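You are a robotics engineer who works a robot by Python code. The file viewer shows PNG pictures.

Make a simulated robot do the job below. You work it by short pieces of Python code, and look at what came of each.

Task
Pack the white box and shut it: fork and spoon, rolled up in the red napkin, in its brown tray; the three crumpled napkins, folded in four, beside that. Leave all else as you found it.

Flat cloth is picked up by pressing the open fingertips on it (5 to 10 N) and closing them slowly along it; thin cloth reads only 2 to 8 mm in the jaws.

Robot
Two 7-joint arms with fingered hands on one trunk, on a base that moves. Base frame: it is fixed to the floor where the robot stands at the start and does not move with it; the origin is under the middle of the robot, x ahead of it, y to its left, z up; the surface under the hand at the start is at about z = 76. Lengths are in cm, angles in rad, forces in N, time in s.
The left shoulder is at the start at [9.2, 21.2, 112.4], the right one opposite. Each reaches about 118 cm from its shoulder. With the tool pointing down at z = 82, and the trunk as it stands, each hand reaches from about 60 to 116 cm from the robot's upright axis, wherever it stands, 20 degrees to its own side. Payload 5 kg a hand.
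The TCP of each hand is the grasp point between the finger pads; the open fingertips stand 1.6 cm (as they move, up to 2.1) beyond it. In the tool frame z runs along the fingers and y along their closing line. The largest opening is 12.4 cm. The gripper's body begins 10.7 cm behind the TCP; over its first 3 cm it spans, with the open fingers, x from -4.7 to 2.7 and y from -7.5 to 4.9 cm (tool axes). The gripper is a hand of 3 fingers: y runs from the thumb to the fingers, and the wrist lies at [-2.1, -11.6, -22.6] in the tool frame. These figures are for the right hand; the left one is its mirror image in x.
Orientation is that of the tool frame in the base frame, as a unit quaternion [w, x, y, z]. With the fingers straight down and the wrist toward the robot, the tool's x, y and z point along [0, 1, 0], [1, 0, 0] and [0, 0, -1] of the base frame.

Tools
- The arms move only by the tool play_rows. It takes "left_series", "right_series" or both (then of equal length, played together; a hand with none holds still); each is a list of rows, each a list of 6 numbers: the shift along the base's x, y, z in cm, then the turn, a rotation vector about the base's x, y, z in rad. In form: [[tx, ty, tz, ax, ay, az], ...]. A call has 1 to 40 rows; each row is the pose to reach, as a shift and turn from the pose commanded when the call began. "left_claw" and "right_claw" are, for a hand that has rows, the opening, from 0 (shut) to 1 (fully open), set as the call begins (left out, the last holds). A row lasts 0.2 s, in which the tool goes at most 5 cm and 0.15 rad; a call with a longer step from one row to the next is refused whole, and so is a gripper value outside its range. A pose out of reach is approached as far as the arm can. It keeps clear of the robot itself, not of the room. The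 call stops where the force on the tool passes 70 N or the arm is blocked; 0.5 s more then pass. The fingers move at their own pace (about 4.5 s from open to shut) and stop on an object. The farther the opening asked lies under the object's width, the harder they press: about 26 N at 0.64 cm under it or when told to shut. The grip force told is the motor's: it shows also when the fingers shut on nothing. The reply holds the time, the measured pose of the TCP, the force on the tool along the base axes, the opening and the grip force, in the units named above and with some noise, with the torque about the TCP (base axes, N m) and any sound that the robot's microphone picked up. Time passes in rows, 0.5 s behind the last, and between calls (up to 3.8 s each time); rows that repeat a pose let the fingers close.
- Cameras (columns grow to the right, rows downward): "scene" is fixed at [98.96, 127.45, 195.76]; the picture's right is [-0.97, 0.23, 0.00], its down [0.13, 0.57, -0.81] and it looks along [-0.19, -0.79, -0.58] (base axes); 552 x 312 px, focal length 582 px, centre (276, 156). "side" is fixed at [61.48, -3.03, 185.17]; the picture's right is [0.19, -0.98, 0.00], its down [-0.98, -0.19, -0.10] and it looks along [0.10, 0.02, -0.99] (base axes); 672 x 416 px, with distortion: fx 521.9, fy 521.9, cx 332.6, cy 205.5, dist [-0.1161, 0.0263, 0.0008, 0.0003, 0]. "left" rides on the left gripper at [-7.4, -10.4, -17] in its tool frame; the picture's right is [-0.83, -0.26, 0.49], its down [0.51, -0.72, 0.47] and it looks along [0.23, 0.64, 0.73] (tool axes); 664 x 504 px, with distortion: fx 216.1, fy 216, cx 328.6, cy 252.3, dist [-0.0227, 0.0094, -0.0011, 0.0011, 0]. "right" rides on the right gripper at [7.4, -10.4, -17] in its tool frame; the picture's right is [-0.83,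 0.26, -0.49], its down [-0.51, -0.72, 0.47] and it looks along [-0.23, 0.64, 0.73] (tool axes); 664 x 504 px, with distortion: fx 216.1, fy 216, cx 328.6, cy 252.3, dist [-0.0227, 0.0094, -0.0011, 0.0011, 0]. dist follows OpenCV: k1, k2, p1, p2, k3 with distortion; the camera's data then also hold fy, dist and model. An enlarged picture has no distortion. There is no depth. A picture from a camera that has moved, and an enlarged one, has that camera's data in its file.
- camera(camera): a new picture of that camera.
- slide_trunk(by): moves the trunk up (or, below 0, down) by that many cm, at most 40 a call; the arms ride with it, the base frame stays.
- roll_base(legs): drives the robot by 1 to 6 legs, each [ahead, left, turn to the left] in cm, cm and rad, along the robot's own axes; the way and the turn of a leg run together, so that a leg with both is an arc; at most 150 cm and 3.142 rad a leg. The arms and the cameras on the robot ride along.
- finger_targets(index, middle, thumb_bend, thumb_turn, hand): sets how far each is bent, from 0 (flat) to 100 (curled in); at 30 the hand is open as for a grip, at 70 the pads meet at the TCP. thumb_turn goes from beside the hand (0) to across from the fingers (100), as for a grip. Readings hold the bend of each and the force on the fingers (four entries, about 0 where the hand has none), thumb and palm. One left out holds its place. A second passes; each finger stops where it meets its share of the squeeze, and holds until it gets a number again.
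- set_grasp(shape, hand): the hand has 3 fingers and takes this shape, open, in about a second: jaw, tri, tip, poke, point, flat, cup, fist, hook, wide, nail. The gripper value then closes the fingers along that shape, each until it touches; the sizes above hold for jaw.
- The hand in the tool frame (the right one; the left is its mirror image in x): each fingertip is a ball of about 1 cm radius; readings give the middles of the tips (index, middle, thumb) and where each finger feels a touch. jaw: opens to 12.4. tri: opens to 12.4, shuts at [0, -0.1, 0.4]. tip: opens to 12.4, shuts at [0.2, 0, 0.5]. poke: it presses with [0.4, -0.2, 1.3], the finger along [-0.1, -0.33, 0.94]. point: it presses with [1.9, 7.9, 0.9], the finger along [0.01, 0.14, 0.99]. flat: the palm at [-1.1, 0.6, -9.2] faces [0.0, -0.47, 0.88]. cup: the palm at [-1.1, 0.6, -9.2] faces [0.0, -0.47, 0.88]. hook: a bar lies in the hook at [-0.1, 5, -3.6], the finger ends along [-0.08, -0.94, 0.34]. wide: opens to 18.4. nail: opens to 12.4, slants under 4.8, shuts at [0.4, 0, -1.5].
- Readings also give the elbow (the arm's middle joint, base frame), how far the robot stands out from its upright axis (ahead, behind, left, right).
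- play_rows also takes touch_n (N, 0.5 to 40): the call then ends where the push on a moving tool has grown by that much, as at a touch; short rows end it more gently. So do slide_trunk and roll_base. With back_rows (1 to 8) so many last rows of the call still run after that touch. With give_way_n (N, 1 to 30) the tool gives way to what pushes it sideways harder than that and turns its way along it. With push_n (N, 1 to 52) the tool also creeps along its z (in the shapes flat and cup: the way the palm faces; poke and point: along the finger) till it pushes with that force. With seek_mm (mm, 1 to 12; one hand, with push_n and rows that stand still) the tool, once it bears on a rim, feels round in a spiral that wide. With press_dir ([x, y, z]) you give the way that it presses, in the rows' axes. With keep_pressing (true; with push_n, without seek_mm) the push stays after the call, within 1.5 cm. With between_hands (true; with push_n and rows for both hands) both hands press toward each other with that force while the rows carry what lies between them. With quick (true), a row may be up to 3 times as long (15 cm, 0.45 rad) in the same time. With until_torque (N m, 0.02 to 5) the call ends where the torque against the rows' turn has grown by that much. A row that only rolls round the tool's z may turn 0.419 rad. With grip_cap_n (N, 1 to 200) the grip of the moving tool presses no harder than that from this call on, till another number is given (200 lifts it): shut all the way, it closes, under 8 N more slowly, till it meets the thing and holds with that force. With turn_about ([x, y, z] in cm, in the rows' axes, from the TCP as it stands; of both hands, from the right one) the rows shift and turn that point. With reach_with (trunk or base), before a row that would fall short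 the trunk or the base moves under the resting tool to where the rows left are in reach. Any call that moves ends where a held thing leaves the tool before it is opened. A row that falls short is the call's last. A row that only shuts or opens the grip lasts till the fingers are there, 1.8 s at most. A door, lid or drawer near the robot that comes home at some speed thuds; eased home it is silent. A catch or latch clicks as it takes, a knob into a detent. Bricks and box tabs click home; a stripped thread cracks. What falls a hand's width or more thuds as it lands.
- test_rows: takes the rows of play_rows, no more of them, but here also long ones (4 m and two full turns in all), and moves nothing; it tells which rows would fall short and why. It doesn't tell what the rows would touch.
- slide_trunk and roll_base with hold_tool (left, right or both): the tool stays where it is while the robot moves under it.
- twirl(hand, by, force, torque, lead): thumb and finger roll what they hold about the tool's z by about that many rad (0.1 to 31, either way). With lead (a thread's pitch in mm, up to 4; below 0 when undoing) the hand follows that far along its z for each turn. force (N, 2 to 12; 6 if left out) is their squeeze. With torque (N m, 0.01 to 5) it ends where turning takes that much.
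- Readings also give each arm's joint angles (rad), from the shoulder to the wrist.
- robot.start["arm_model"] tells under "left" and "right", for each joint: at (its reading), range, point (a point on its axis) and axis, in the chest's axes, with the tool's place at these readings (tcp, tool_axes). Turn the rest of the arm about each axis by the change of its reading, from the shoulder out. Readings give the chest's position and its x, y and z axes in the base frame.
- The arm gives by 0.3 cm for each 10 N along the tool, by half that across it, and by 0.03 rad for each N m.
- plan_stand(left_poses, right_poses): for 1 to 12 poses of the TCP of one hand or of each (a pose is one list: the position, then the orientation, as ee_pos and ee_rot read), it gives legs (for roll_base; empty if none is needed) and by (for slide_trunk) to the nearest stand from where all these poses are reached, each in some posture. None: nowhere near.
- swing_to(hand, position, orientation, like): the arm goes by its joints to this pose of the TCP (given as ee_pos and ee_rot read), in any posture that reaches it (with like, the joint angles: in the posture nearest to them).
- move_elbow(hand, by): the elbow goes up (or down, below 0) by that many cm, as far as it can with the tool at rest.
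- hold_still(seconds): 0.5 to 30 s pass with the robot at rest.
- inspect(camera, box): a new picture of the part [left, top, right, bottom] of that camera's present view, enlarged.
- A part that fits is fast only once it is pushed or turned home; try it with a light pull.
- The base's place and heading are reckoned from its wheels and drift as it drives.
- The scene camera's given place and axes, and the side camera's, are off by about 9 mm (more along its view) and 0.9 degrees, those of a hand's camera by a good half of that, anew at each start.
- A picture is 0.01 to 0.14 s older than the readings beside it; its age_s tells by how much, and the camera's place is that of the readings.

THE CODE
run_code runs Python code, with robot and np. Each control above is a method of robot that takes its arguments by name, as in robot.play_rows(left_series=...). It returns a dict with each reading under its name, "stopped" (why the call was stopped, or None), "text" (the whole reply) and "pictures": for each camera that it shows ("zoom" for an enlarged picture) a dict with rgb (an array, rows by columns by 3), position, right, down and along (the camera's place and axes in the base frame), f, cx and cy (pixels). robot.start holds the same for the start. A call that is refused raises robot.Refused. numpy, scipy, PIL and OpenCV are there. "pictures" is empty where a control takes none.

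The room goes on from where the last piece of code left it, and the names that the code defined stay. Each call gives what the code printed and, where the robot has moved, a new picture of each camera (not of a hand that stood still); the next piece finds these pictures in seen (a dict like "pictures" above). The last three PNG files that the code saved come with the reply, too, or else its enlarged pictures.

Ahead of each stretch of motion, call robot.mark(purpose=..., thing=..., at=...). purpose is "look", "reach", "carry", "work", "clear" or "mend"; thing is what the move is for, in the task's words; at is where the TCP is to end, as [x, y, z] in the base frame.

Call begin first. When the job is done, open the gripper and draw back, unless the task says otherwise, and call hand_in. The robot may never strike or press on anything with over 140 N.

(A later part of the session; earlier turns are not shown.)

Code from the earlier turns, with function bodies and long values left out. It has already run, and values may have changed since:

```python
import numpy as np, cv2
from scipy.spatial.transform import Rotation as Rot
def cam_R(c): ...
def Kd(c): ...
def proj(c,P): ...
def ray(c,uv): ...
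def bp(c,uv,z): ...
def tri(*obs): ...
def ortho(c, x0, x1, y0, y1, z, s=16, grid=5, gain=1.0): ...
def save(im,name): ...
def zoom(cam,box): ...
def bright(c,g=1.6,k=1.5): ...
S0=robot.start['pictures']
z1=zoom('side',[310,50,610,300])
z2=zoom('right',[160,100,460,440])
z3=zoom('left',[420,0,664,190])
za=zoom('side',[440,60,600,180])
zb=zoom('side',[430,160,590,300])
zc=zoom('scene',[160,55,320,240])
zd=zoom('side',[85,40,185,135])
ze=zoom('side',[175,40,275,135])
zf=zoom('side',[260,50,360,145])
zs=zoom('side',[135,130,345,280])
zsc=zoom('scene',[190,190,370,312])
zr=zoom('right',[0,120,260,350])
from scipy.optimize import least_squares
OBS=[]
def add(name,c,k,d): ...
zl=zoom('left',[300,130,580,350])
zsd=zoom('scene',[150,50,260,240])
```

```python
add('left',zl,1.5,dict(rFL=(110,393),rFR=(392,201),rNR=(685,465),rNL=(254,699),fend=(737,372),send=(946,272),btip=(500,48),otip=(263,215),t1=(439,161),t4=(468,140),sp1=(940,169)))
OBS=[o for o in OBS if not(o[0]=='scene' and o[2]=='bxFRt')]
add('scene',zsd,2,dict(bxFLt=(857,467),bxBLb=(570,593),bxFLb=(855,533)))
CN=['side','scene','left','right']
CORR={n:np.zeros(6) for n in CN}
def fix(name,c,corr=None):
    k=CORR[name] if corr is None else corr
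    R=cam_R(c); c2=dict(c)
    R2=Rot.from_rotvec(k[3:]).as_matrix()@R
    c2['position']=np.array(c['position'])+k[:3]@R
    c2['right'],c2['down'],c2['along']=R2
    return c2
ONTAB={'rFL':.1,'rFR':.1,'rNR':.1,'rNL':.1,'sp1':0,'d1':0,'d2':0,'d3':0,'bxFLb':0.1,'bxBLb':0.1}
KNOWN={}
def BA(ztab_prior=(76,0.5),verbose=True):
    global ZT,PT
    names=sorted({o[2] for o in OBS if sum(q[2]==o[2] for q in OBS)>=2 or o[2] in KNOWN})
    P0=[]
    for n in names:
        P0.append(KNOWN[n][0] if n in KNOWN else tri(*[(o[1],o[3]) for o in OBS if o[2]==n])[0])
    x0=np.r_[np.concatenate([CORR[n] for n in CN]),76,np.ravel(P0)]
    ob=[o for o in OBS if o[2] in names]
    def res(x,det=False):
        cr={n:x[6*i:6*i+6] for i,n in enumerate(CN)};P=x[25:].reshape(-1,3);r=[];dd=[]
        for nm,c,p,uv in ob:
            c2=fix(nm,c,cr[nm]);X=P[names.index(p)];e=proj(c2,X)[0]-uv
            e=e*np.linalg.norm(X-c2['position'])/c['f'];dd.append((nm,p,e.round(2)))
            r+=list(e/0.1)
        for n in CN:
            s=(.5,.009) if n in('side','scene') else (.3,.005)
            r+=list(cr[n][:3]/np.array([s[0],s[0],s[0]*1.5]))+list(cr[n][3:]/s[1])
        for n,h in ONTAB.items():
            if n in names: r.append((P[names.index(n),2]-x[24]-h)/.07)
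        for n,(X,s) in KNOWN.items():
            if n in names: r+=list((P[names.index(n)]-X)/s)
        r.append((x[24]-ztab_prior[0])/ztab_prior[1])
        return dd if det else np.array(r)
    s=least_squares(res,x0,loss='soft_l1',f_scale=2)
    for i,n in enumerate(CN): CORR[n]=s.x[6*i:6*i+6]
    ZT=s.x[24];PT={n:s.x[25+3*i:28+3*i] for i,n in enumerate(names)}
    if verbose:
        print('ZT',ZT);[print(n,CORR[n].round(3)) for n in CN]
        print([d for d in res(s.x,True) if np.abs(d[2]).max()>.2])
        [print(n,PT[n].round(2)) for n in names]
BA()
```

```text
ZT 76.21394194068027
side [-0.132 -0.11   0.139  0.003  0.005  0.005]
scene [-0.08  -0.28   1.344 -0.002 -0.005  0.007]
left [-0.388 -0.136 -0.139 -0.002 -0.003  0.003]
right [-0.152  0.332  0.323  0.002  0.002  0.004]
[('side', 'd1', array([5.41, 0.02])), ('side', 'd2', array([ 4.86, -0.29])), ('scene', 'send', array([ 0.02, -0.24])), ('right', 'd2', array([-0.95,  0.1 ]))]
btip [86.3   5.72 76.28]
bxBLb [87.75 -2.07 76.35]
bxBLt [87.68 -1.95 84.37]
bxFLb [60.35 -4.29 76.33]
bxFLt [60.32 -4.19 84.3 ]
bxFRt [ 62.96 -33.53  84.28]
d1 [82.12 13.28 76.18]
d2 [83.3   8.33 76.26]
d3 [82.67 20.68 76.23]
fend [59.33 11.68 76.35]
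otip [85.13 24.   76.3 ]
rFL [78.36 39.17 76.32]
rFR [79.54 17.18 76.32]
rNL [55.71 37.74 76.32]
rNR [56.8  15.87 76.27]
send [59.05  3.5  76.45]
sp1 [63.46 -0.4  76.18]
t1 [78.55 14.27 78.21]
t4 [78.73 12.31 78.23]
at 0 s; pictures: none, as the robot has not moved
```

```python
OBS=[o for o in OBS if o[2] not in('d1','d2')]
BA()
def U(uv,k): return (np.array(uv,float)+.5)/k-.5
c=fix('side',z1)
print('box top',bp(c,U([(204,533),(570,575),(597,243),(241,202)],1.5),84.3).round(1))
print('box inner',bp(c,U([(216,533),(252,203)],1.5),84.3).round(1))
for h in (79,80): print('tray',bp(c,U([(253,291),(549,325),(558,256),(261,223)],1.5),h).round(1))
print('tray BR',tri((fix('side',za),U((316,475),1.5)),(fix('left',z3),U((860,18),1.5))))
print('tray FR',tri((fix('side',za),U((302,621),1.5)),(fix('left',z3),U((924,17),1.5))))
print('flapRtop',tri((fix('side',za),U((845,297),1.5)),(fix('scene',zsd),U((470,106),2))))
print('flapLtop',tri((fix('side',zf),U((611,230),1.5)),(fix('scene',zsd),U((541,262),2))))
c=fix('side',zs)
print('fork',bp(c,U([(610,517),(624,400),(637,300),(646,250)],1.5),77).round(2))
print('spoon',bp(c,U([(767,554),(782,420),(793,320),(803,245),(766,245),(840,245),(808,185)],1.5),77).round(2))
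print('spoon neck',tri((c,U((794,308),1.5)),(fix('left',zl),U((690,123),1.5)),(fix('right',zr),U((601,386),1.5))))
print('fork neck',tri((c,U((638,290),1.5)),(fix('left',zl),U((551,227),1.5)),(fix('right',zr),U((356,292),1.5))))
print('shelf corner',bp(fix('scene',zsd),U([(702,69)],2),76),bp(fix('side',S0['side']),[(523,335),(640,340)],76),bp(fix('scene',S0['scene']),[(251,70)],70))

AM=robot.start['arm_model']
def q2R(q): return Rot.from_quat([q[1],q[2],q[3],q[0]]).as_matrix()
def R2q(R):
    q=Rot.from_matrix(R).as_quat();return [q[3],q[0],q[1],q[2]]
def rotm(a,t):
    a=np.array(a,float);a/=np.linalg.norm(a);K=np.array([[0,-a[2],a[1]],[a[2],0,-a[0]],[-a[1],a[0],0]]);return np.eye(3)+np.sin(t)*K+(1-np.cos(t))*K@K
def FK(h,q,chest=None):
    m=AM[h];R=np.eye(3);t=np.zeros(3);pts=[];axs=[]
    for i in range(7):
        p=np.array(m['point'][i]);pts.append(R@p+t);axs.append(R@np.array(m['axis'][i]))
        Ri=rotm(m['axis'][i],q[i]-m['at'][i]);t=R@(p-Ri@p)+t;R=R@Ri
    P=R@np.array(m['tcp'])+t;T=R@np.array(m['tool_axes']).T
    cp,cA=chest if chest is not None else (np.array(ST['chest position']),np.array(ST['chest axes']).T)
    return cp+cA@P,cA@T,np.array([cp+cA@p for p in pts]),np.array([cA@a for a in axs])
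ST=robot.start
for h in('left','right'):
    P,T,pts,ax=FK(h,ST[h+'_joint angles']);print(h,P.round(1),pts.round(1),( (pts-P)@T).round(1)[4:],(ax@T).round(2)[4:],sep='\n')
```

```text
ZT 75.96442710474098
side [-0.028 -0.101 -0.231  0.002  0.005  0.005]
scene [-0.099 -0.272  0.598 -0.002 -0.004  0.007]
left [-0.424 -0.061 -0.13  -0.002 -0.003  0.003]
right [-0.073  0.347  0.383  0.003  0.     0.005]
[('scene', 'send', array([ 0.02, -0.24]))]
btip [86.54  5.66 76.04]
bxBLb [87.98 -2.16 76.11]
bxBLt [87.91 -2.04 84.19]
bxFLb [60.43 -4.42 76.08]
bxFLt [60.4 -4.3 84.1]
bxFRt [ 63.02 -33.74  84.28]
d3 [82.89 20.69 75.97]
fend [59.39 11.66 76.12]
otip [85.32 24.07 76.09]
rFL [78.51 39.34 76.07]
rFR [79.74 17.18 76.06]
rNL [55.73 37.88 76.07]
rNR [56.84 15.87 76.02]
send [59.12  3.42 76.2 ]
sp1 [63.55 -0.5  75.93]
t1 [78.75 14.27 77.95]
t4 [78.93 12.29 77.98]
box top [[ 60.6  -4.3  84.3]
 [ 63.1 -33.7  84.3]
 [ 90.2 -31.4  84.3]
 [ 87.8  -2.   84.3]]
box inner [[60.8 -5.3 84.3]
 [87.9 -2.9 84.3]]
tray [[ 81.7  -4.5  79. ]
 [ 83.8 -30.   79. ]
 [ 89.9 -29.7  79. ]
 [ 87.7  -4.   79. ]]
tray [[ 81.5  -4.5  80. ]
 [ 83.6 -29.7  80. ]
 [ 89.6 -29.5  80. ]
 [ 87.4  -4.   80. ]]
tray BR (array([ 88.55, -30.54,  78.57]), [array([ 9.7, 23.8]), array([-35.6,   7.5])])
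tray FR (array([ 83.63, -29.91,  79.34]), [array([-0.6, -1.4]), array([ 2.5, -0.6])])
flapRtop (array([ 90.73, -37.28, 107.87]), [array([-0.8,  1.2]), array([-0.3, -0.2])])
flapLtop (array([ 86.93,   2.61, 114.41]), [array([ 21.8, -46.2]), array([10.3,  2.9])])
fork [[59.42 11.55 77.  ]
 [65.36 12.1  77.  ]
 [70.51 12.52 77.  ]
 [73.13 12.61 77.  ]]
spoon [[59.16  3.37 77.  ]
 [65.95  3.99 77.  ]
 [71.07  4.48 77.  ]
 [74.96  4.75 77.  ]
 [74.59  6.62 77.  ]
 [75.34  2.89 77.  ]
 [78.07  5.13 77.  ]]
spoon neck (array([71.71,  4.48, 77.58]), [array([ 0.5, -0.9]), array([ 0.4, -0.2]), array([-1.6,  0.4])])
fork neck (array([70.9 , 12.58, 77.1 ]), [array([-0.5,  1.4]), array([-1. , -0.2]), array([2.5, 0.1])])
shelf corner [[  56.25724428 -100.53511826   76.        ]] [[ 53.53483737 -44.83494067  76.        ]
 [ 57.0003659  -70.67113013  76.        ]] [[  53.73584197 -112.70725982   70.        ]]
left
[54.5 35.2 95.4]
[[  9.2  12.8 112.4]
 [  9.2  21.2 112.4]
 [ 12.3  31.9 103.4]
 [ 22.8  57.3  83.9]
 [ 31.3  52.3  94.7]
 [ 43.   37.3 118. ]
 [ 46.3  37.3 113.6]]
[[ 17.1 -23.2   0.7]
 [  2.1 -11.6 -22.6]
 [  2.1  -8.3 -18.2]]
[[ 0.5  -0.39  0.78]
 [-0.84 -0.43  0.32]
 [-0.   -0.6  -0.8 ]]
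right
[ 68.4 -13.5  89.9]
[[  9.2 -12.8 112.4]
 [  9.2 -21.2 112.4]
 [ 17.1 -26.8 101.9]
 [ 38.8 -38.6  79. ]
 [ 46.8 -31.5  88.8]
 [ 56.7 -15.7 112.4]
 [ 60.  -15.7 108. ]]
[[-18.1 -21.5   0.8]
 [ -2.1 -11.6 -22.5]
 [ -2.1  -8.3 -18.2]]
[[ 0.53  0.33 -0.78]
 [-0.81  0.47 -0.35]
 [ 0.    0.6   0.8 ]]
at 0 s; pictures: none, as the robot has not moved
```

```python
R0=np.array([[0,1,0],[1,0,0],[0,0,-1.]]).T
def Rz(d): return rotm([0,0,1],np.radians(d))
def Ry(d): return rotm([0,1,0],np.radians(d))
def Rx(d): return rotm([1,0,0],np.radians(d))
def ORI(yaw=0,tilt=0,lean=0):
    # yaw: heading of thumb->fingers line; tilt>0: fingers point forward (wrist lower); lean>0: wrist goes to the right
    return Rz(yaw)@Ry(-tilt)@Rx(lean)@R0
def IK(h,P,R,q0=None,chest=None,w=0.02):
    q0=np.array(ST[h+'_joint angles'] if q0 is None else q0);rg=np.array(AM[h]['range'])
    def f(q):
        p,T,_,_=FK(h,q,chest);return np.r_[p-P,30*Rot.from_matrix(T@R.T).as_rotvec(),w*(q-q0)]
    s=least_squares(f,np.clip(q0,rg[:,0]+1e-3,rg[:,1]-1e-3),bounds=(rg[:,0],rg[:,1]),max_nfev=60)
    return s.x,np.linalg.norm(s.fun[:6]),FK(h,s.x,chest)[2][3]
for name,ch in (('now',None),('up20',(np.array([3,0,133.]),Ry(12)))):
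  print(name)
  for h,P,yaw in (('right',[66,20,77.5],0),('left',[66,34,77.5],0),('right',[68,4,77.5],95),('right',[85,-17,80],5),('left',[85,46,77.5],-30)):
    out=[]
    for t in(-60,-40,-20,0,20,40):
        q,e,el=IK(h,np.array(P),ORI(yaw,t),chest=ch);out.append((t,round(e,1),el.round(0).tolist()))
    print(h,P,yaw,out)
pl=lambda P,R:list(map(float,P))+list(map(float,R2q(R)))
print(robot.plan_stand(left_poses=[pl([66,34,77.5],ORI(0,-30)),pl([85,46,77.5],ORI(-30,0))],right_poses=[pl([66,20,77.5],ORI(0,-30)),pl([68,4,77.5],ORI(95,0)),pl([85,-17,80],ORI(5,20))])['text'])
```

```text
now
right [66, 20, 77.5] 0 [(-60, np.float64(0.0), [52.0, -16.0, 91.0]), (-40, np.float64(0.0), [51.0, -20.0, 90.0]), (-20, np.float64(0.0), [50.0, -21.0, 87.0]), (0, np.float64(0.0), [43.0, -19.0, 78.0]), (20, np.float64(0.0), [39.0, -21.0, 75.0]), (40, np.float64(0.0), [36.0, -23.0, 73.0])]
left [66, 34, 77.5] 0 [(-60, np.float64(0.0), [40.0, 55.0, 96.0]), (-40, np.float64(0.0), [34.0, 54.0, 87.0]), (-20, np.float64(0.0), [28.0, 52.0, 80.0]), (0, np.float64(0.0), [20.0, 53.0, 78.0]), (20, np.float64(0.0), [11.0, 50.0, 74.0]), (40, np.float64(0.0), [2.0, 41.0, 69.0])]
right [68, 4, 77.5] 95 [(-60, np.float64(0.0), [55.0, -24.0, 97.0]), (-40, np.float64(0.0), [50.0, -27.0, 87.0]), (-20, np.float64(0.0), [47.0, -33.0, 85.0]), (0, np.float64(0.0), [42.0, -33.0, 79.0]), (20, np.float64(0.0), [37.0, -32.0, 75.0]), (40, np.float64(0.0), [34.0, -39.0, 75.0])]
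right [85, -17, 80] 5 [(-60, np.float64(0.0), [56.0, -27.0, 102.0]), (-40, np.float64(0.0), [51.0, -31.0, 91.0]), (-20, np.float64(0.0), [46.0, -31.0, 83.0]), (0, np.float64(0.0), [40.0, -38.0, 80.0]), (20, np.float64(0.0), [33.0, -41.0, 76.0]), (40, np.float64(0.0), [27.0, -42.0, 73.0])]
left [85, 46, 77.5] -30 [(-60, np.float64(0.0), [54.0, 34.0, 103.0]), (-40, np.float64(0.0), [47.0, 43.0, 94.0]), (-20, np.float64(0.0), [41.0, 48.0, 89.0]), (0, np.float64(0.0), [35.0, 50.0, 84.0]), (20, np.float64(0.0), [30.0, 48.0, 78.0]), (40, np.float64(0.0), [27.0, 43.0, 74.0])]
up20
right [66, 20, 77.5] 0 [(-60, np.float64(0.0), [45.0, -7.0, 111.0]), (-40, np.float64(0.0), [43.0, -16.0, 104.0]), (-20, np.float64(0.0), [39.0, -20.0, 99.0]), (0, np.float64(0.0), [39.0, -24.0, 99.0]), (20, np.float64(0.0), [33.0, -24.0, 94.0]), (40, np.float64(0.0), [31.0, -25.0, 93.0])]
left [66, 34, 77.5] 0 [(-60, np.float64(0.0), [36.0, 42.0, 102.0]), (-40, np.float64(0.0), [28.0, 45.0, 98.0]), (-20, np.float64(0.0), [21.0, 48.0, 96.0]), (0, np.float64(0.0), [12.0, 49.0, 94.0]), (20, np.float64(0.0), [4.0, 44.0, 90.0]), (40, np.float64(0.0), [-2.0, 35.0, 87.0])]
right [68, 4, 77.5] 95 [(-60, np.float64(0.0), [43.0, -18.0, 104.0]), (-40, np.float64(0.0), [40.0, -23.0, 100.0]), (-20, np.float64(0.0), [35.0, -24.0, 95.0]), (0, np.float64(0.0), [37.0, -36.0, 100.0]), (20, np.float64(0.0), [32.0, -34.0, 95.0]), (40, np.float64(0.0), [32.0, -36.0, 96.0])]
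right [85, -17, 80] 5 [(-60, np.float64(5.2), [51.0, -20.0, 118.0]), (-40, np.float64(0.0), [48.0, -27.0, 112.0]), (-20, np.float64(0.0), [40.0, -33.0, 102.0]), (0, np.float64(0.0), [33.0, -37.0, 97.0]), (20, np.float64(0.0), [27.0, -40.0, 94.0]), (40, np.float64(0.0), [20.0, -35.0, 89.0])]
left [85, 46, 77.5] -30 [(-60, np.float64(6.6), [49.0, 31.0, 117.0]), (-40, np.float64(1.5), [49.0, 33.0, 117.0]), (-20, np.float64(0.0), [40.0, 41.0, 107.0]), (0, np.float64(0.0), [33.0, 44.0, 101.0]), (20, np.float64(0.0), [29.0, 41.0, 96.0]), (40, np.float64(0.0), [28.0, 37.0, 94.0])]
legs: []
by: -10.0
at 0 s; pictures: scene, side
```

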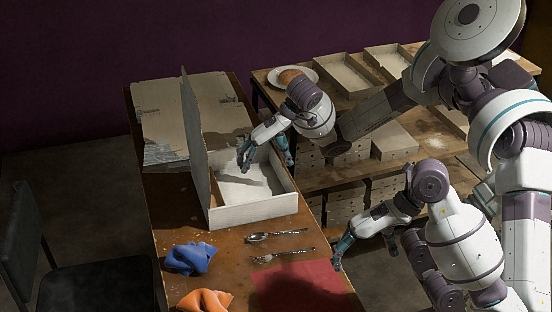

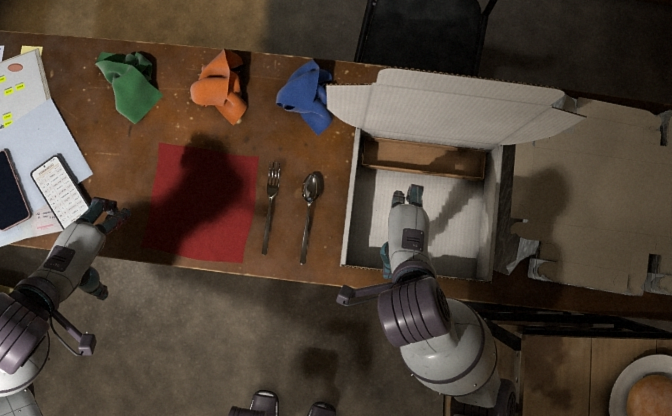

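```python
from scipy.spatial.transform import Slerp
CMD={h:(np.array(ST[h+'_ee_pos'],float),q2R(ST[h+'_ee_rot'])) for h in('left','right')}
def meas(h): return np.array(ST[h+'_ee_pos'],float),q2R(ST[h+'_ee_rot'])
def tips(h):
    P,R=meas(h);return P+np.array(ST[h+'_fingertips'])@R.T
def upd(r,resync=()):
    global ST
    ST={**ST,**{k:v for k,v in r.items() if k!='pictures'}}
    for h in resync: CMD[h]=meas(h)
    return r
def show(hs=('left','right')):
    print('t',ST['t'],'stopped',ST['stopped'])
    for h in hs:
        print(h,'P',ST[h+'_ee_pos'],'cmd',CMD[h][0].round(2),'rerr',np.round(Rot.from_matrix(meas(h)[1]@CMD[h][1].T).as_rotvec(),3),'F',ST[h+'_contact_force'],'w',ST[h+'_width'],'g',ST[h+'_grip_force'],'ff',ST[h+'_finger forces'],'el',ST[h+'_elbow'])
    for l in ST['text'].split('\n'):
        if not l.startswith(('left_','right_','t:','trunk tr','robot x','stands','chest')): print('  >',l)
def dense(start,wps,rad=2.0,n=60):
    # polyline through waypoints with rounded corners; returns positions, rotations
    Ps=[start[0]]+[np.array(w[0],float) for w in wps];Rs=[start[1]]
    for w in wps: Rs.append(Rs[-1] if w[1] is None else w[1])
    K=len(wps);s=np.linspace(0,K,K*n+1);Ps=np.array(Ps)
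    P=np.stack([np.interp(s,np.arange(K+1),Ps[:,i]) for i in range(3)],1)
    for k in range(1,K):
        a=np.linalg.norm(Ps[k]-Ps[k-1]);b=np.linalg.norm(Ps[k+1]-Ps[k])
        if a<1e-6 or b<1e-6 or rad<=0: continue
        i0=k*n-int(n*min(.5,rad/a));i1=k*n+int(n*min(.5,rad/b))
        if i1-i0<3: continue
        A,B=P[i0].copy(),P[i1].copy()
        u=np.r_[np.linspace(0,.5,k*n-i0,endpoint=False),np.linspace(.5,1,i1-k*n+1)][:,None]
        P[i0:i1+1]=(1-u)**2*A+2*u*(1-u)*Ps[k]+u**2*B
    return P,Slerp(np.arange(K+1),Rot.from_matrix(np.array(Rs)))(s)
def plan(W,v=4.0,w=0.125,rad=2.0,ease=True,nmin=1):
    D={h:dense(CMD[h],W[h],rad) for h in W}
    cost=np.max([np.maximum(np.linalg.norm(np.diff(P,axis=0),axis=1)/v,(R[1:]*R[:-1].inv()).magnitude()/w) for P,R in D.values()],axis=0)+1e-7
    c=np.r_[0,np.cumsum(cost)];T=c[-1]
    N=max(nmin,int(np.ceil(T+(1 if ease and T>1.2 else 0))))
    st=np.ones(N)
    if ease and N>=3: st[0]=st[-1]=.5
    tt=np.cumsum(st)/st.sum()*T
    out={}
    for h,(P,R) in D.items():
        idx=np.interp(tt,c,np.arange(len(c)))
        Pp=np.stack([np.interp(idx,np.arange(len(c)),P[:,i]) for i in range(3)],1)
        Rr=Slerp(np.arange(len(c)),R)(np.clip(idx,0,len(c)-1))
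        out[h]=(Pp,Rr)
    return out
def rows_of(h,Pp,Rr): return np.c_[Pp-CMD[h][0],(Rr*Rot.from_matrix(CMD[h][1]).inv()).as_rotvec()].round(4).tolist()
def go(L=None,R=None,lc=None,rc=None,v=4.0,w=0.125,rad=2.0,hold=0,test=False,ease=True,nmin=1,quiet=False,**kw):
    W={h:x for h,x in(('left',L),('right',R)) if x is not None}
    pl_=plan(W,v,w,rad,ease,nmin);N=len(next(iter(pl_.values()))[0])
    if test:
        k=np.unique(np.linspace(0,N-1,min(N,40)).round().astype(int))
        print(N,'rows:',robot.test_rows(**{h+'_series':rows_of(h,pl_[h][0][k],pl_[h][1][k]) for h in W})['text']);return
    idx=list(range(N))+[N-1]*hold
    for a in range(0,len(idx),40):
        k=idx[a:a+40];args={h+'_series':rows_of(h,pl_[h][0][k],pl_[h][1][k]) for h in W}
        if lc is not None: args['left_claw']=float(np.clip(lc/12.4,0,1))
        if rc is not None: args['right_claw']=float(np.clip(rc/12.4,0,1))
        r=upd(robot.play_rows(**args,**kw))
        for h in W:
            CMD[h]=(pl_[h][0][k[-1]],pl_[h][1][k[-1]].as_matrix())
            if r['stopped'] or 'push_n' in kw or 'give_way_n' in kw or 'touch_n' in kw and np.linalg.norm(meas(h)[0]-CMD[h][0])>.25:
                P,Rm=meas(h);F=np.array(ST[h+'_contact_force']);z=Rm[:,2]
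                Fz=(F@z)*z
                CMD[h]=(P-0.03*Fz-0.015*(F-Fz),Rm if (r['stopped'] or 'give_way_n' in kw) else CMD[h][1])
        if r['stopped']: break
    if not quiet: show(list(W))
    return r
def here(h,d=(0,0,0),R=None): return (CMD[h][0]+np.array(d,float),R)
def cam(n): return fix(n,robot.camera(camera=n)['pictures'][n])
def zm(n,box): return fix(n,zoom(n,box))
def zat(n,P,half,c=None):
    c=c or cam(n);uv=proj(c,P)[0];H,W=c['rgb'].shape[:2]
    r=half*c['f']/((np.array(P)-c['position'])@c['along']);r=max(r,20)
    return zm(n,[max(0,uv[0]-r),max(0,uv[1]-r*H/W),min(W,uv[0]+r),min(H,uv[1]+r*H/W)])
def marks(c,P,g=1.4,k=1.5,rad=None):
    im=bright(c,g,k).copy()
    for p in np.atleast_2d(P):
        u=(proj(c,p)[0]+.5)*k-.5
        if not np.all(np.abs(u)<1e4): continue
        cv2.drawMarker(im,tuple(int(round(x)) for x in u),(0,255,255),cv2.MARKER_CROSS,10,1)
        if rad: cv2.circle(im,tuple(int(round(x)) for x in u),int(rad*k*c['f']/((p-c['position'])@c['along'])),(0,255,255),1)
    return im
robot.mark(purpose='reach',thing='spoon',at=[69.3,4.3,77.6])
upd(robot.slide_trunk(by=13),('left','right'));show();print(ST['chest position'],ST['chest axes'])
go(R=[([69,-3,93],ORI(70)),([69.2,4.3,83],ORI(95.3))],test=True)
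```

```text
t 1.5 stopped the arm was blocked (right forearm on something outside, ahead, 0.84 m up); the commanded pose is now the measured one
left P [54.48, 35.23, 102.24] cmd [ 54.48  35.23 102.24] rerr [0. 0. 0.] F [0.1, 0.0, 0.2] w 12.38 g 0.2 ff [0.0, 0.0, 0.1, 0.1, 0.0, 0.0] el [21.01, 61.1, 94.4]
right P [68.1, -13.15, 96.48] cmd [ 68.1  -13.15  96.48] rerr [0. 0. 0.] F [-0.1, 0.0, 0.4] w 12.38 g 0.1 ff [0.1, 0.1, 0.0, 0.0, 0.0, 0.1] el [38.9, -37.29, 84.5]
  > the right forearm leant on something, up to 72 N
  > hardest press of base, trunk or arm so far: 59 N
  > stops so far: 1
  > stopped: the arm was blocked (right forearm on something outside, ahead, 0.84 m up); the commanded pose is now the measured one
[6.5, 0.02, 118.86] [[0.8541, -0.0006, -0.5201], [0.0005, 1.0, -0.0003], [0.5201, 0.0, 0.8541]]
15 rows: every row is in reach
right fingertips at the last pose, as now bent (base frame): [[67.7, 11.2, 82.6], [70.2, 11.6, 82.5], [69.9, -2.9, 82.8]]
at 2 s; hardest press of base, trunk or arm so far: 59 N; pictures: scene, right, left, side
```

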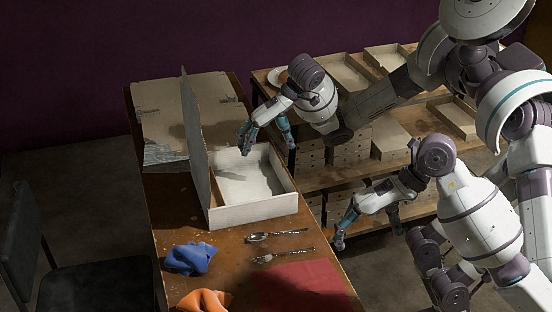

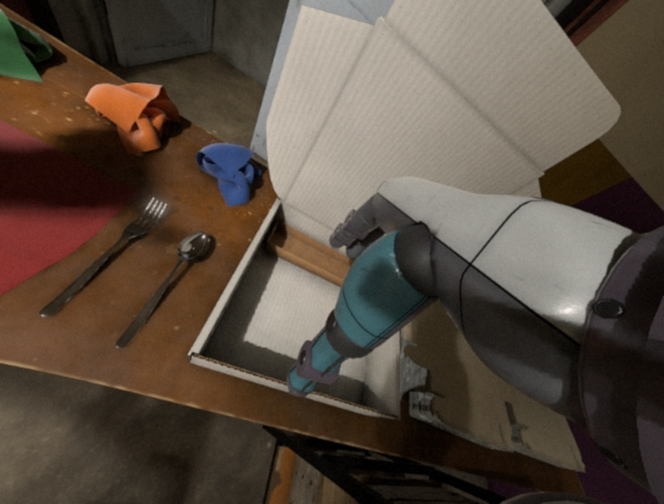

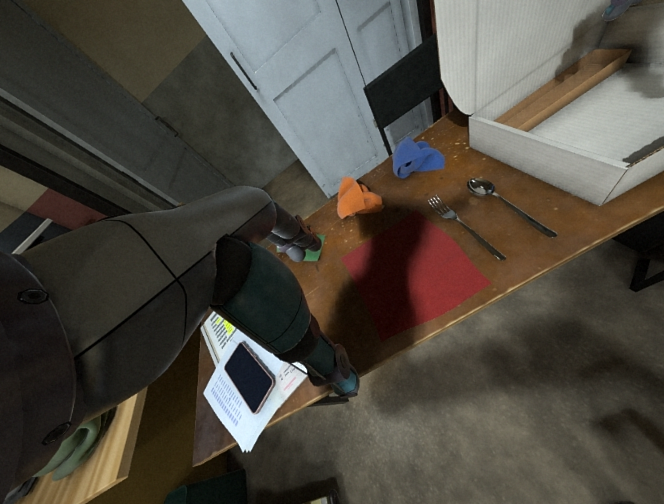

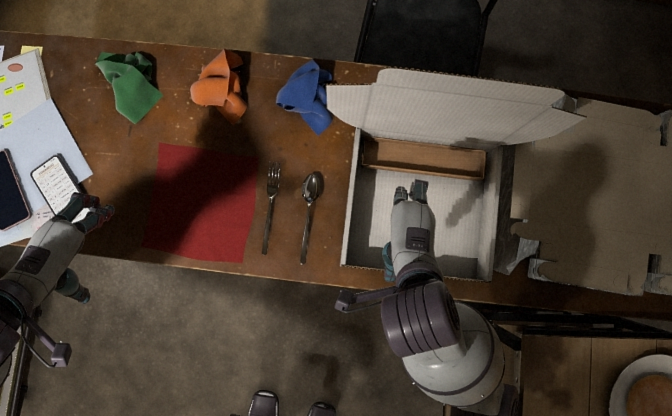

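```python
a1=zm('side',[380,260,672,416]);save(bright(a1,1.8),'a1.png')
a2=zm('scene',[240,30,552,260]);save(bright(a2,1.6,2),'a2.png')
a3=zm('right',[230,360,560,504]);save(bright(a3,1.8),'a3.png')
P,T,pts,ax=FK('right',ST['right_joint angles']);print(pts.round(1),ST['right_joint angles'],ST['robot x, y, heading'],ST['stands out'])
```

```text
[[  8.2 -12.8 117.8]
 [  8.2 -21.2 117.8]
 [ 16.5 -26.4 107.4]
 [ 38.8 -37.3  84.6]
 [ 46.7 -30.6  94.8]
 [ 56.4 -15.5 118.9]
 [ 59.8 -15.5 114.6]] [1.218, 0.372, -0.391, 2.192, 0.401, -2.026, 0.599] [0.35, -0.09, 0.003] [77.0, 28.0, 71.0, 46.0]
at 2 s; hardest press of base, trunk or arm so far: 59 N; pictures: a1.png, a2.png, a3.png
```

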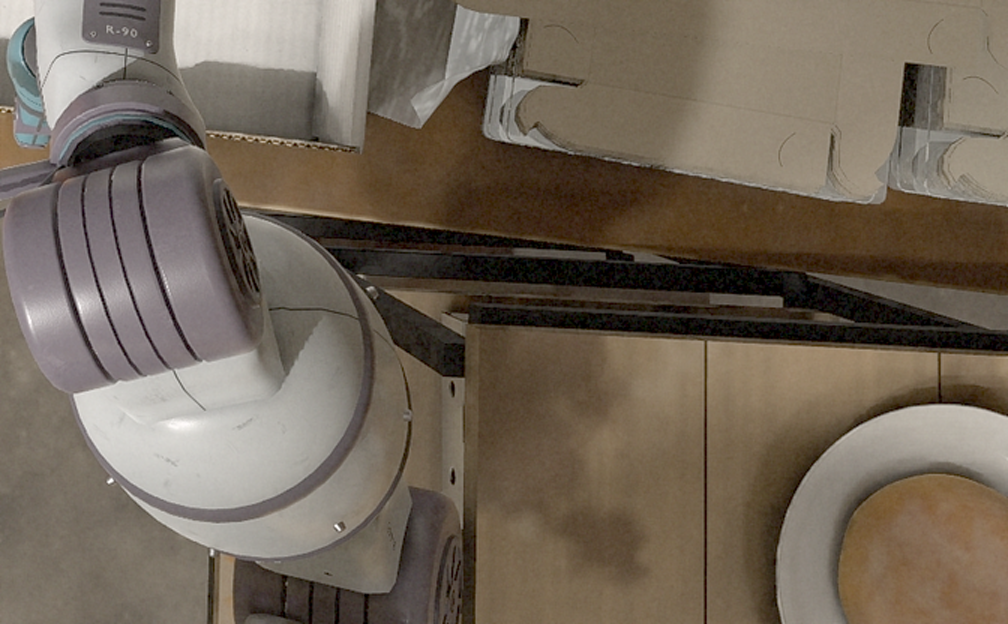

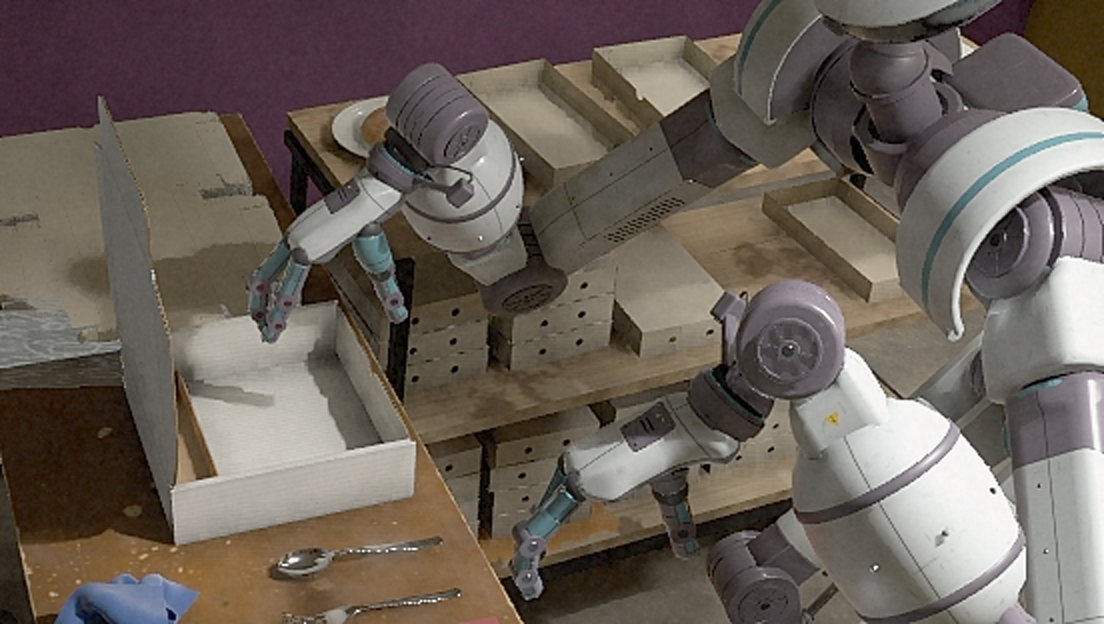

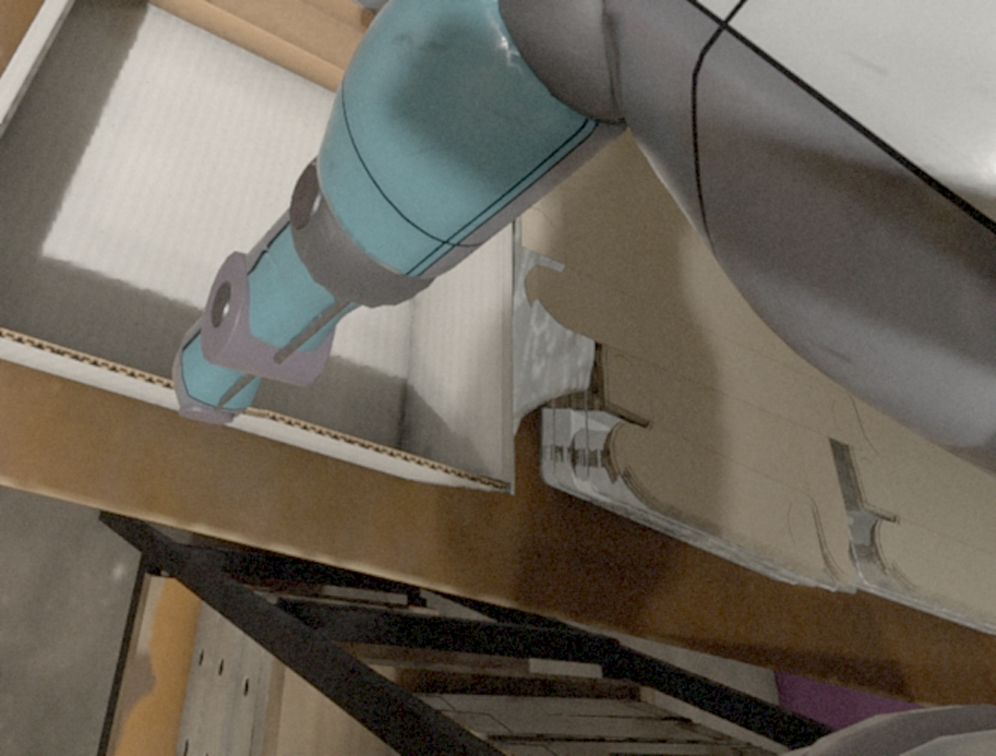

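```python
cs=fix('scene',zsd)
for z in (80,84,86,88,90,92):
    print(z,'side corner,edge pts',bp(a1,U([(468,325),(1008,350),(464,620)],1.5),z)[:,:2].round(1).tolist(),'scene far corner',bp(cs,U([(702,69)],2),z)[:,:2].round(1).tolist(),'plate',bp(a1,U([(778,575),(933,405)],1.5),z+1.5)[:,:2].round(1).tolist(),bp(cs,U([(841,129),(757,92),(925,88)],2),z+1.5)[:,:2].round(1).tolist())
b=zm('scene',[300,60,480,200]);save(bright(b,1.7,2),'a2.png')
for h,P,R in (('right',[68,-5,97],ORI(20)),('right',[69,0,95],ORI(50)),('right',[69.2,4.3,83],ORI(95.3)),('right',[69.2,4.3,77.5],ORI(95.3))):
    q,e,el=IK(h,np.array(P),R);print(P,q.round(2),round(e,1),el.round(1))
```

```text
80 side corner,edge pts [[53.8, -43.1], [58.9, -76.0], [36.5, -45.7]] scene far corner [[57.7, -92.9]] plate [[43.1, -63.1], [54.8, -70.9]] [[44.7, -71.0], [52.7, -82.5], [31.7, -79.0]]
84 side corner,edge pts [[54.1, -41.6], [59.0, -73.2], [37.4, -44.1]] scene far corner [[59.1, -85.3]] plate [[43.8, -60.8], [55.1, -68.3]] [[46.6, -64.1], [54.3, -75.2], [34.0, -71.8]]
86 side corner,edge pts [[54.3, -40.9], [59.1, -71.8], [37.9, -43.3]] scene far corner [[59.8, -81.5]] plate [[44.2, -59.7], [55.2, -67.0]] [[47.6, -60.6], [55.1, -71.5], [35.2, -68.2]]
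88 side corner,edge pts [[54.4, -40.1], [59.1, -70.4], [38.4, -42.5]] scene far corner [[60.5, -77.7]] plate [[44.5, -58.5], [55.3, -65.7]] [[48.5, -57.2], [55.9, -67.8], [36.4, -64.6]]
90 side corner,edge pts [[54.6, -39.3], [59.2, -69.0], [38.8, -41.7]] scene far corner [[61.2, -73.9]] plate [[44.9, -57.3], [55.5, -64.4]] [[49.5, -53.7], [56.7, -64.2], [37.6, -61.0]]
92 side corner,edge pts [[54.7, -38.6], [59.2, -67.7], [39.3, -40.9]] scene far corner [[62.0, -70.1]] plate [[45.2, -56.2], [55.6, -63.1]] [[50.4, -50.2], [57.5, -60.5], [38.7, -57.4]]
[68, -5, 97] [ 1.27  0.3  -0.46  2.14  0.54 -1.94  0.42] 0.0 [ 41.2 -33.6  85.3]
[69, 0, 95] [ 1.28  0.26 -0.46  1.99  0.81 -1.79  0.01] 0.0 [ 41.9 -32.1  85.5]
[69.2, 4.3, 83] [ 1.32  0.32 -0.68  1.68  1.25 -1.61 -0.74] 0.0 [ 42.5 -33.9  86.9]
[69.2, 4.3, 77.5] [ 1.27  0.32 -0.71  1.64  1.22 -1.54 -0.8 ] 0.0 [ 40.7 -34.1  85. ]
at 2 s; hardest press of base, trunk or arm so far: 59 N; pictures: a2.png
```

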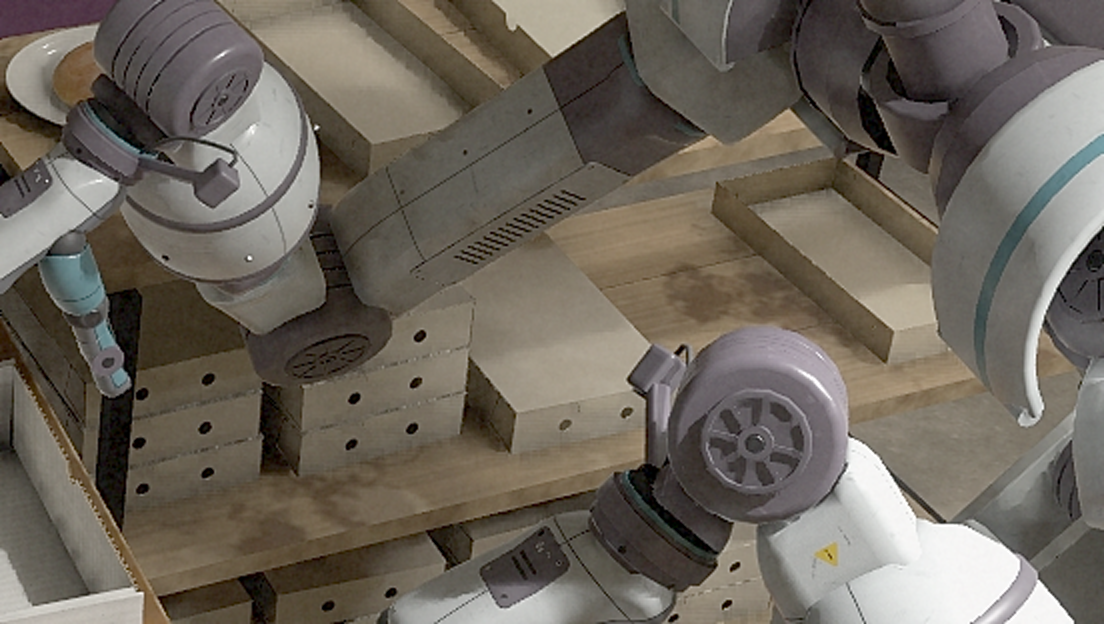

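```python
c=cam('left');save(bright(c,1.8),'a1.png')
c0=fix('left',S0['left'])
for z in(45,60,76,90):
    print(z,bp(c,[(145,392),(122,470),(60,503),(193,465)],z).round(0).tolist(),bp(c0,[(108,415),(75,500),(163,472)],z).round(0).tolist())
save(bright(c0,1.8),'a2.png')
```

```text
45 [[92.0, 182.0, 45.0], [61.0, 184.0, 45.0], [60.0, 232.0, 45.0], [52.0, 134.0, 45.0]] [[86.0, 199.0, 45.0], [56.0, 201.0, 45.0], [52.0, 141.0, 45.0]]
60 [[82.0, 151.0, 60.0], [57.0, 153.0, 60.0], [56.0, 191.0, 60.0], [50.0, 113.0, 60.0]] [[77.0, 161.0, 60.0], [54.0, 163.0, 60.0], [51.0, 116.0, 60.0]]
76 [[72.0, 118.0, 76.0], [54.0, 119.0, 76.0], [53.0, 147.0, 76.0], [49.0, 90.0, 76.0]] [[67.0, 121.0, 76.0], [51.0, 122.0, 76.0], [49.0, 89.0, 76.0]]
90 [[63.0, 89.0, 90.0], [51.0, 90.0, 90.0], [50.0, 109.0, 90.0], [47.0, 70.0, 90.0]] [[58.0, 85.0, 90.0], [48.0, 86.0, 90.0], [47.0, 66.0, 90.0]]
at 2 s; hardest press of base, trunk or arm so far: 59 N; pictures: a1.png, a2.png
```

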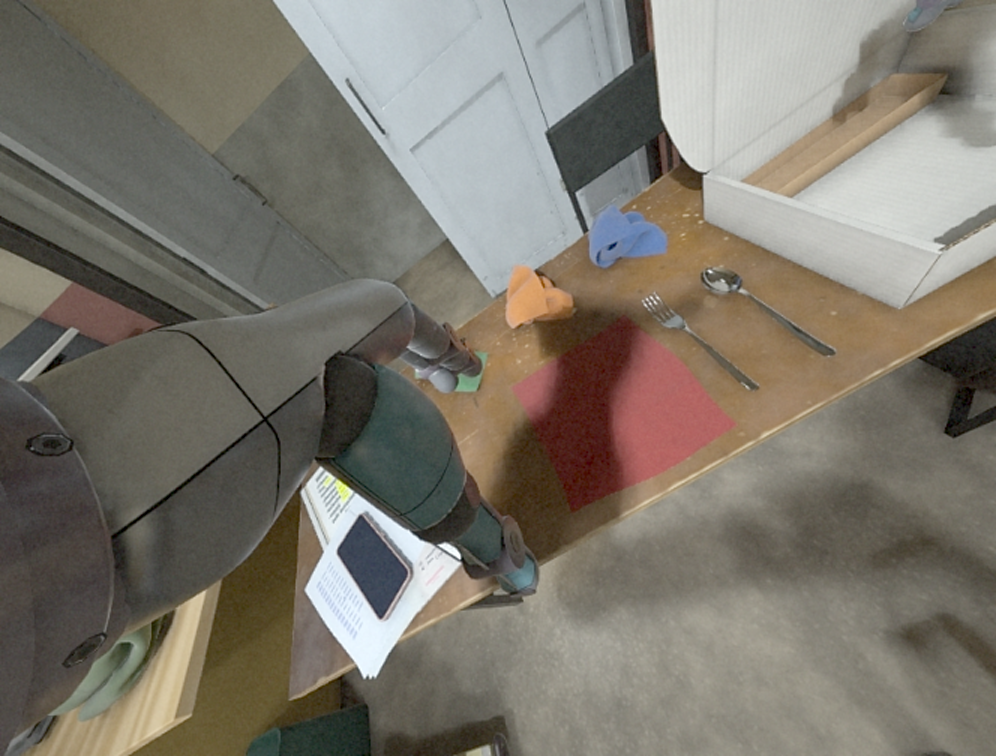

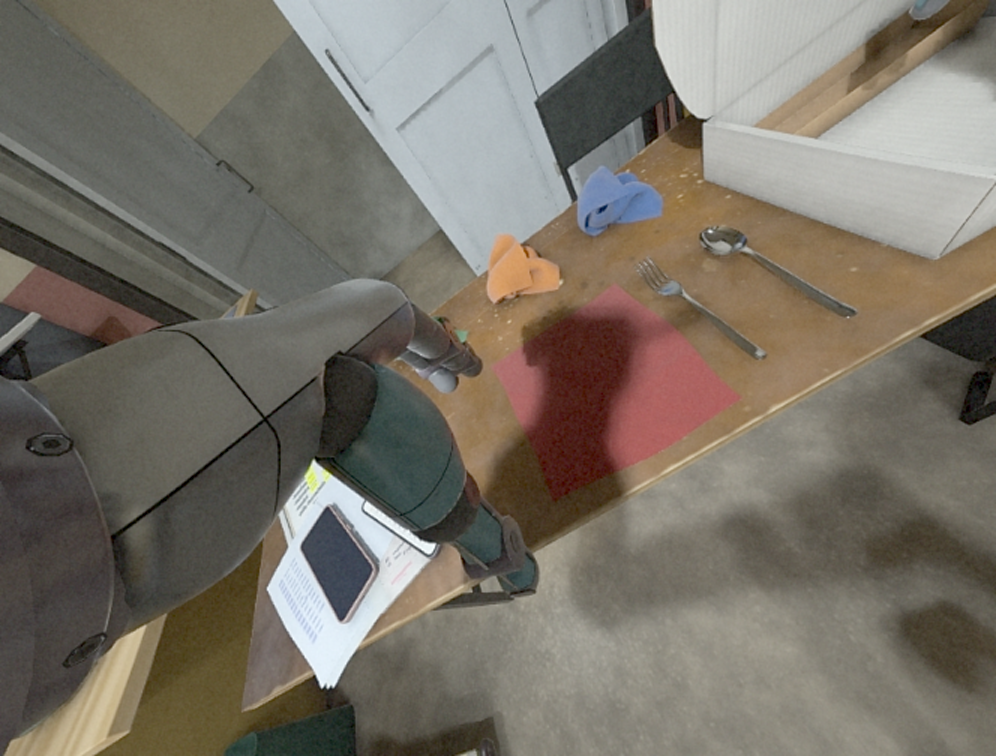

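```python
robot.mark(purpose='mend',thing='right elbow clear of the side shelf, on the way to the spoon',at=[68,-1,104])
upd(robot.roll_base(legs=[[0,12,0]]),('left','right'));show();print(ST['robot x, y, heading'])
if not ST['stopped']:
    upd(robot.slide_trunk(by=8),('left','right'));show();print(ST['chest position'],ST['chest axes'])
```

```text
t 3.4 stopped None
left P [54.6, 46.86, 102.18] cmd [ 54.6   46.86 102.18] rerr [0. 0. 0.] F [0.4, -0.3, -0.1] w 12.38 g 0.1 ff [0.1, 0.0, 0.0, 0.1, 0.1, 0.0] el [20.98, 72.81, 94.41]
right P [68.25, -1.44, 96.42] cmd [68.25 -1.44 96.42] rerr [0. 0. 0.] F [0.3, 0.0, 0.2] w 12.38 g 0.0 ff [0.1, 0.0, 0.0, 0.0, 0.0, 0.1] el [38.9, -25.51, 84.58]
  > the right forearm leant on something, up to 23 N
  > hardest press of base, trunk or arm so far: 59 N
  > stops so far: 1
[0.24, 11.75, 0.007]
t 4.9 stopped None
left P [54.62, 47.04, 110.01] cmd [ 54.62  47.04 110.01] rerr [0. 0. 0.] F [0.1, 0.1, -0.1] w 12.38 g 0.0 ff [0.1, 0.0, 0.1, 0.0, 0.0, 0.0] el [16.8, 77.31, 110.79]
right P [68.22, -1.3, 104.31] cmd [ 68.22  -1.3  104.31] rerr [0. 0. 0.] F [0.6, 0.2, -0.1] w 12.38 g 0.0 ff [0.1, 0.0, 0.0, 0.1, 0.0, 0.0] el [37.7, -24.51, 92.5]
  > hardest press of base, trunk or arm so far: 59 N
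  > stops so far: 1
[4.93, 11.77, 126.82] [[0.9031, 0.001, -0.4294], [-0.0012, 1.0, 0.0], [0.4294, 0.0005, 0.9031]]
at 5 s; hardest press of base, trunk or arm so far: 59 N; pictures: scene, right, left, side
```

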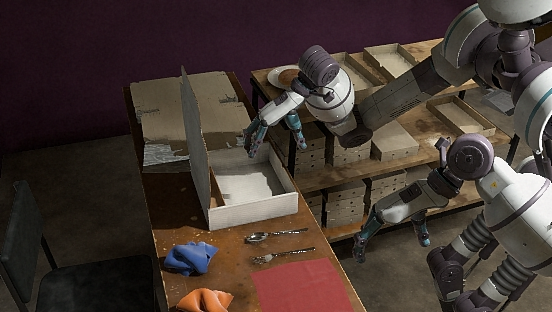

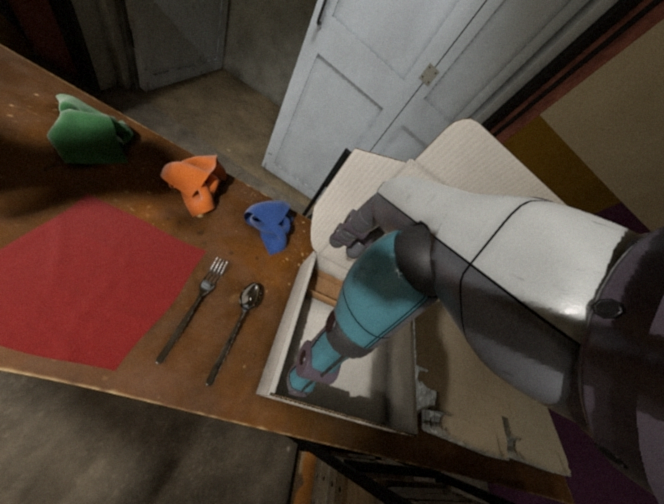

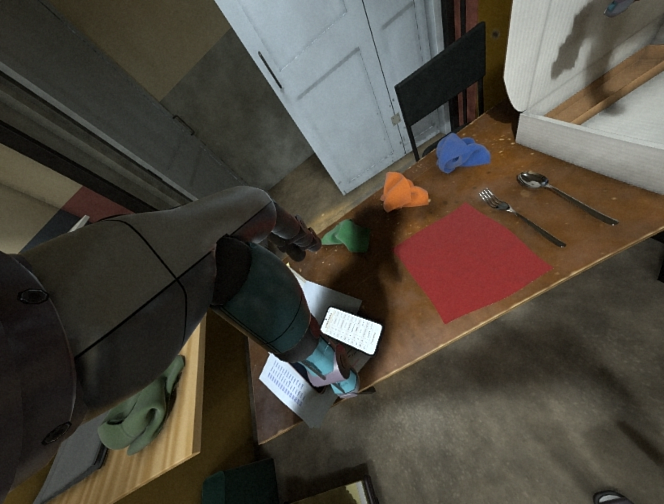

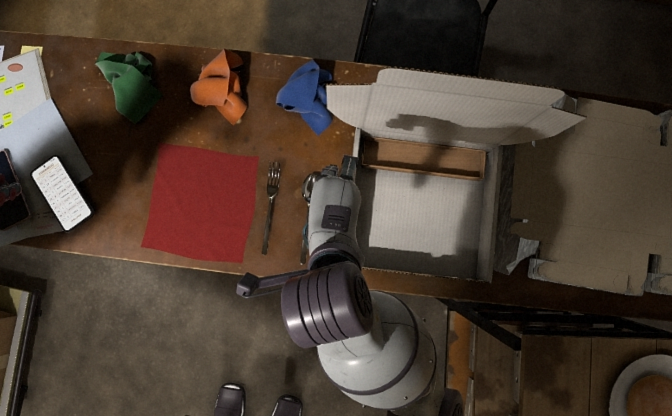

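```python
b1=zm('right',[0,170,330,420]);save(marks(b1,[PT[k] for k in('rFL','rFR','rNR','fend','send','t1','t4','btip','otip','bxFLt','sp1')]),'a1.png')
b2=zm('left',[370,125,650,335]);save(marks(b2,[PT[k] for k in('rFL','rFR','rNR','rNL','fend','send','t1','t4','btip','otip','sp1')]),'a2.png')
print(tri((cam('side'),np.array([38,281.])),(cam('left'),np.array([367,478.]))))
b3=zm('side',[0,260,160,416]);save(bright(b3,1.8),'a3.png')
```

```text
(array([30.82, 96.67,  8.31]), [array([0.6, 5.9]), array([-3.2, -6. ])])
at 5 s; hardest press of base, trunk or arm so far: 59 N; pictures: a1.png, a2.png, a3.png
```

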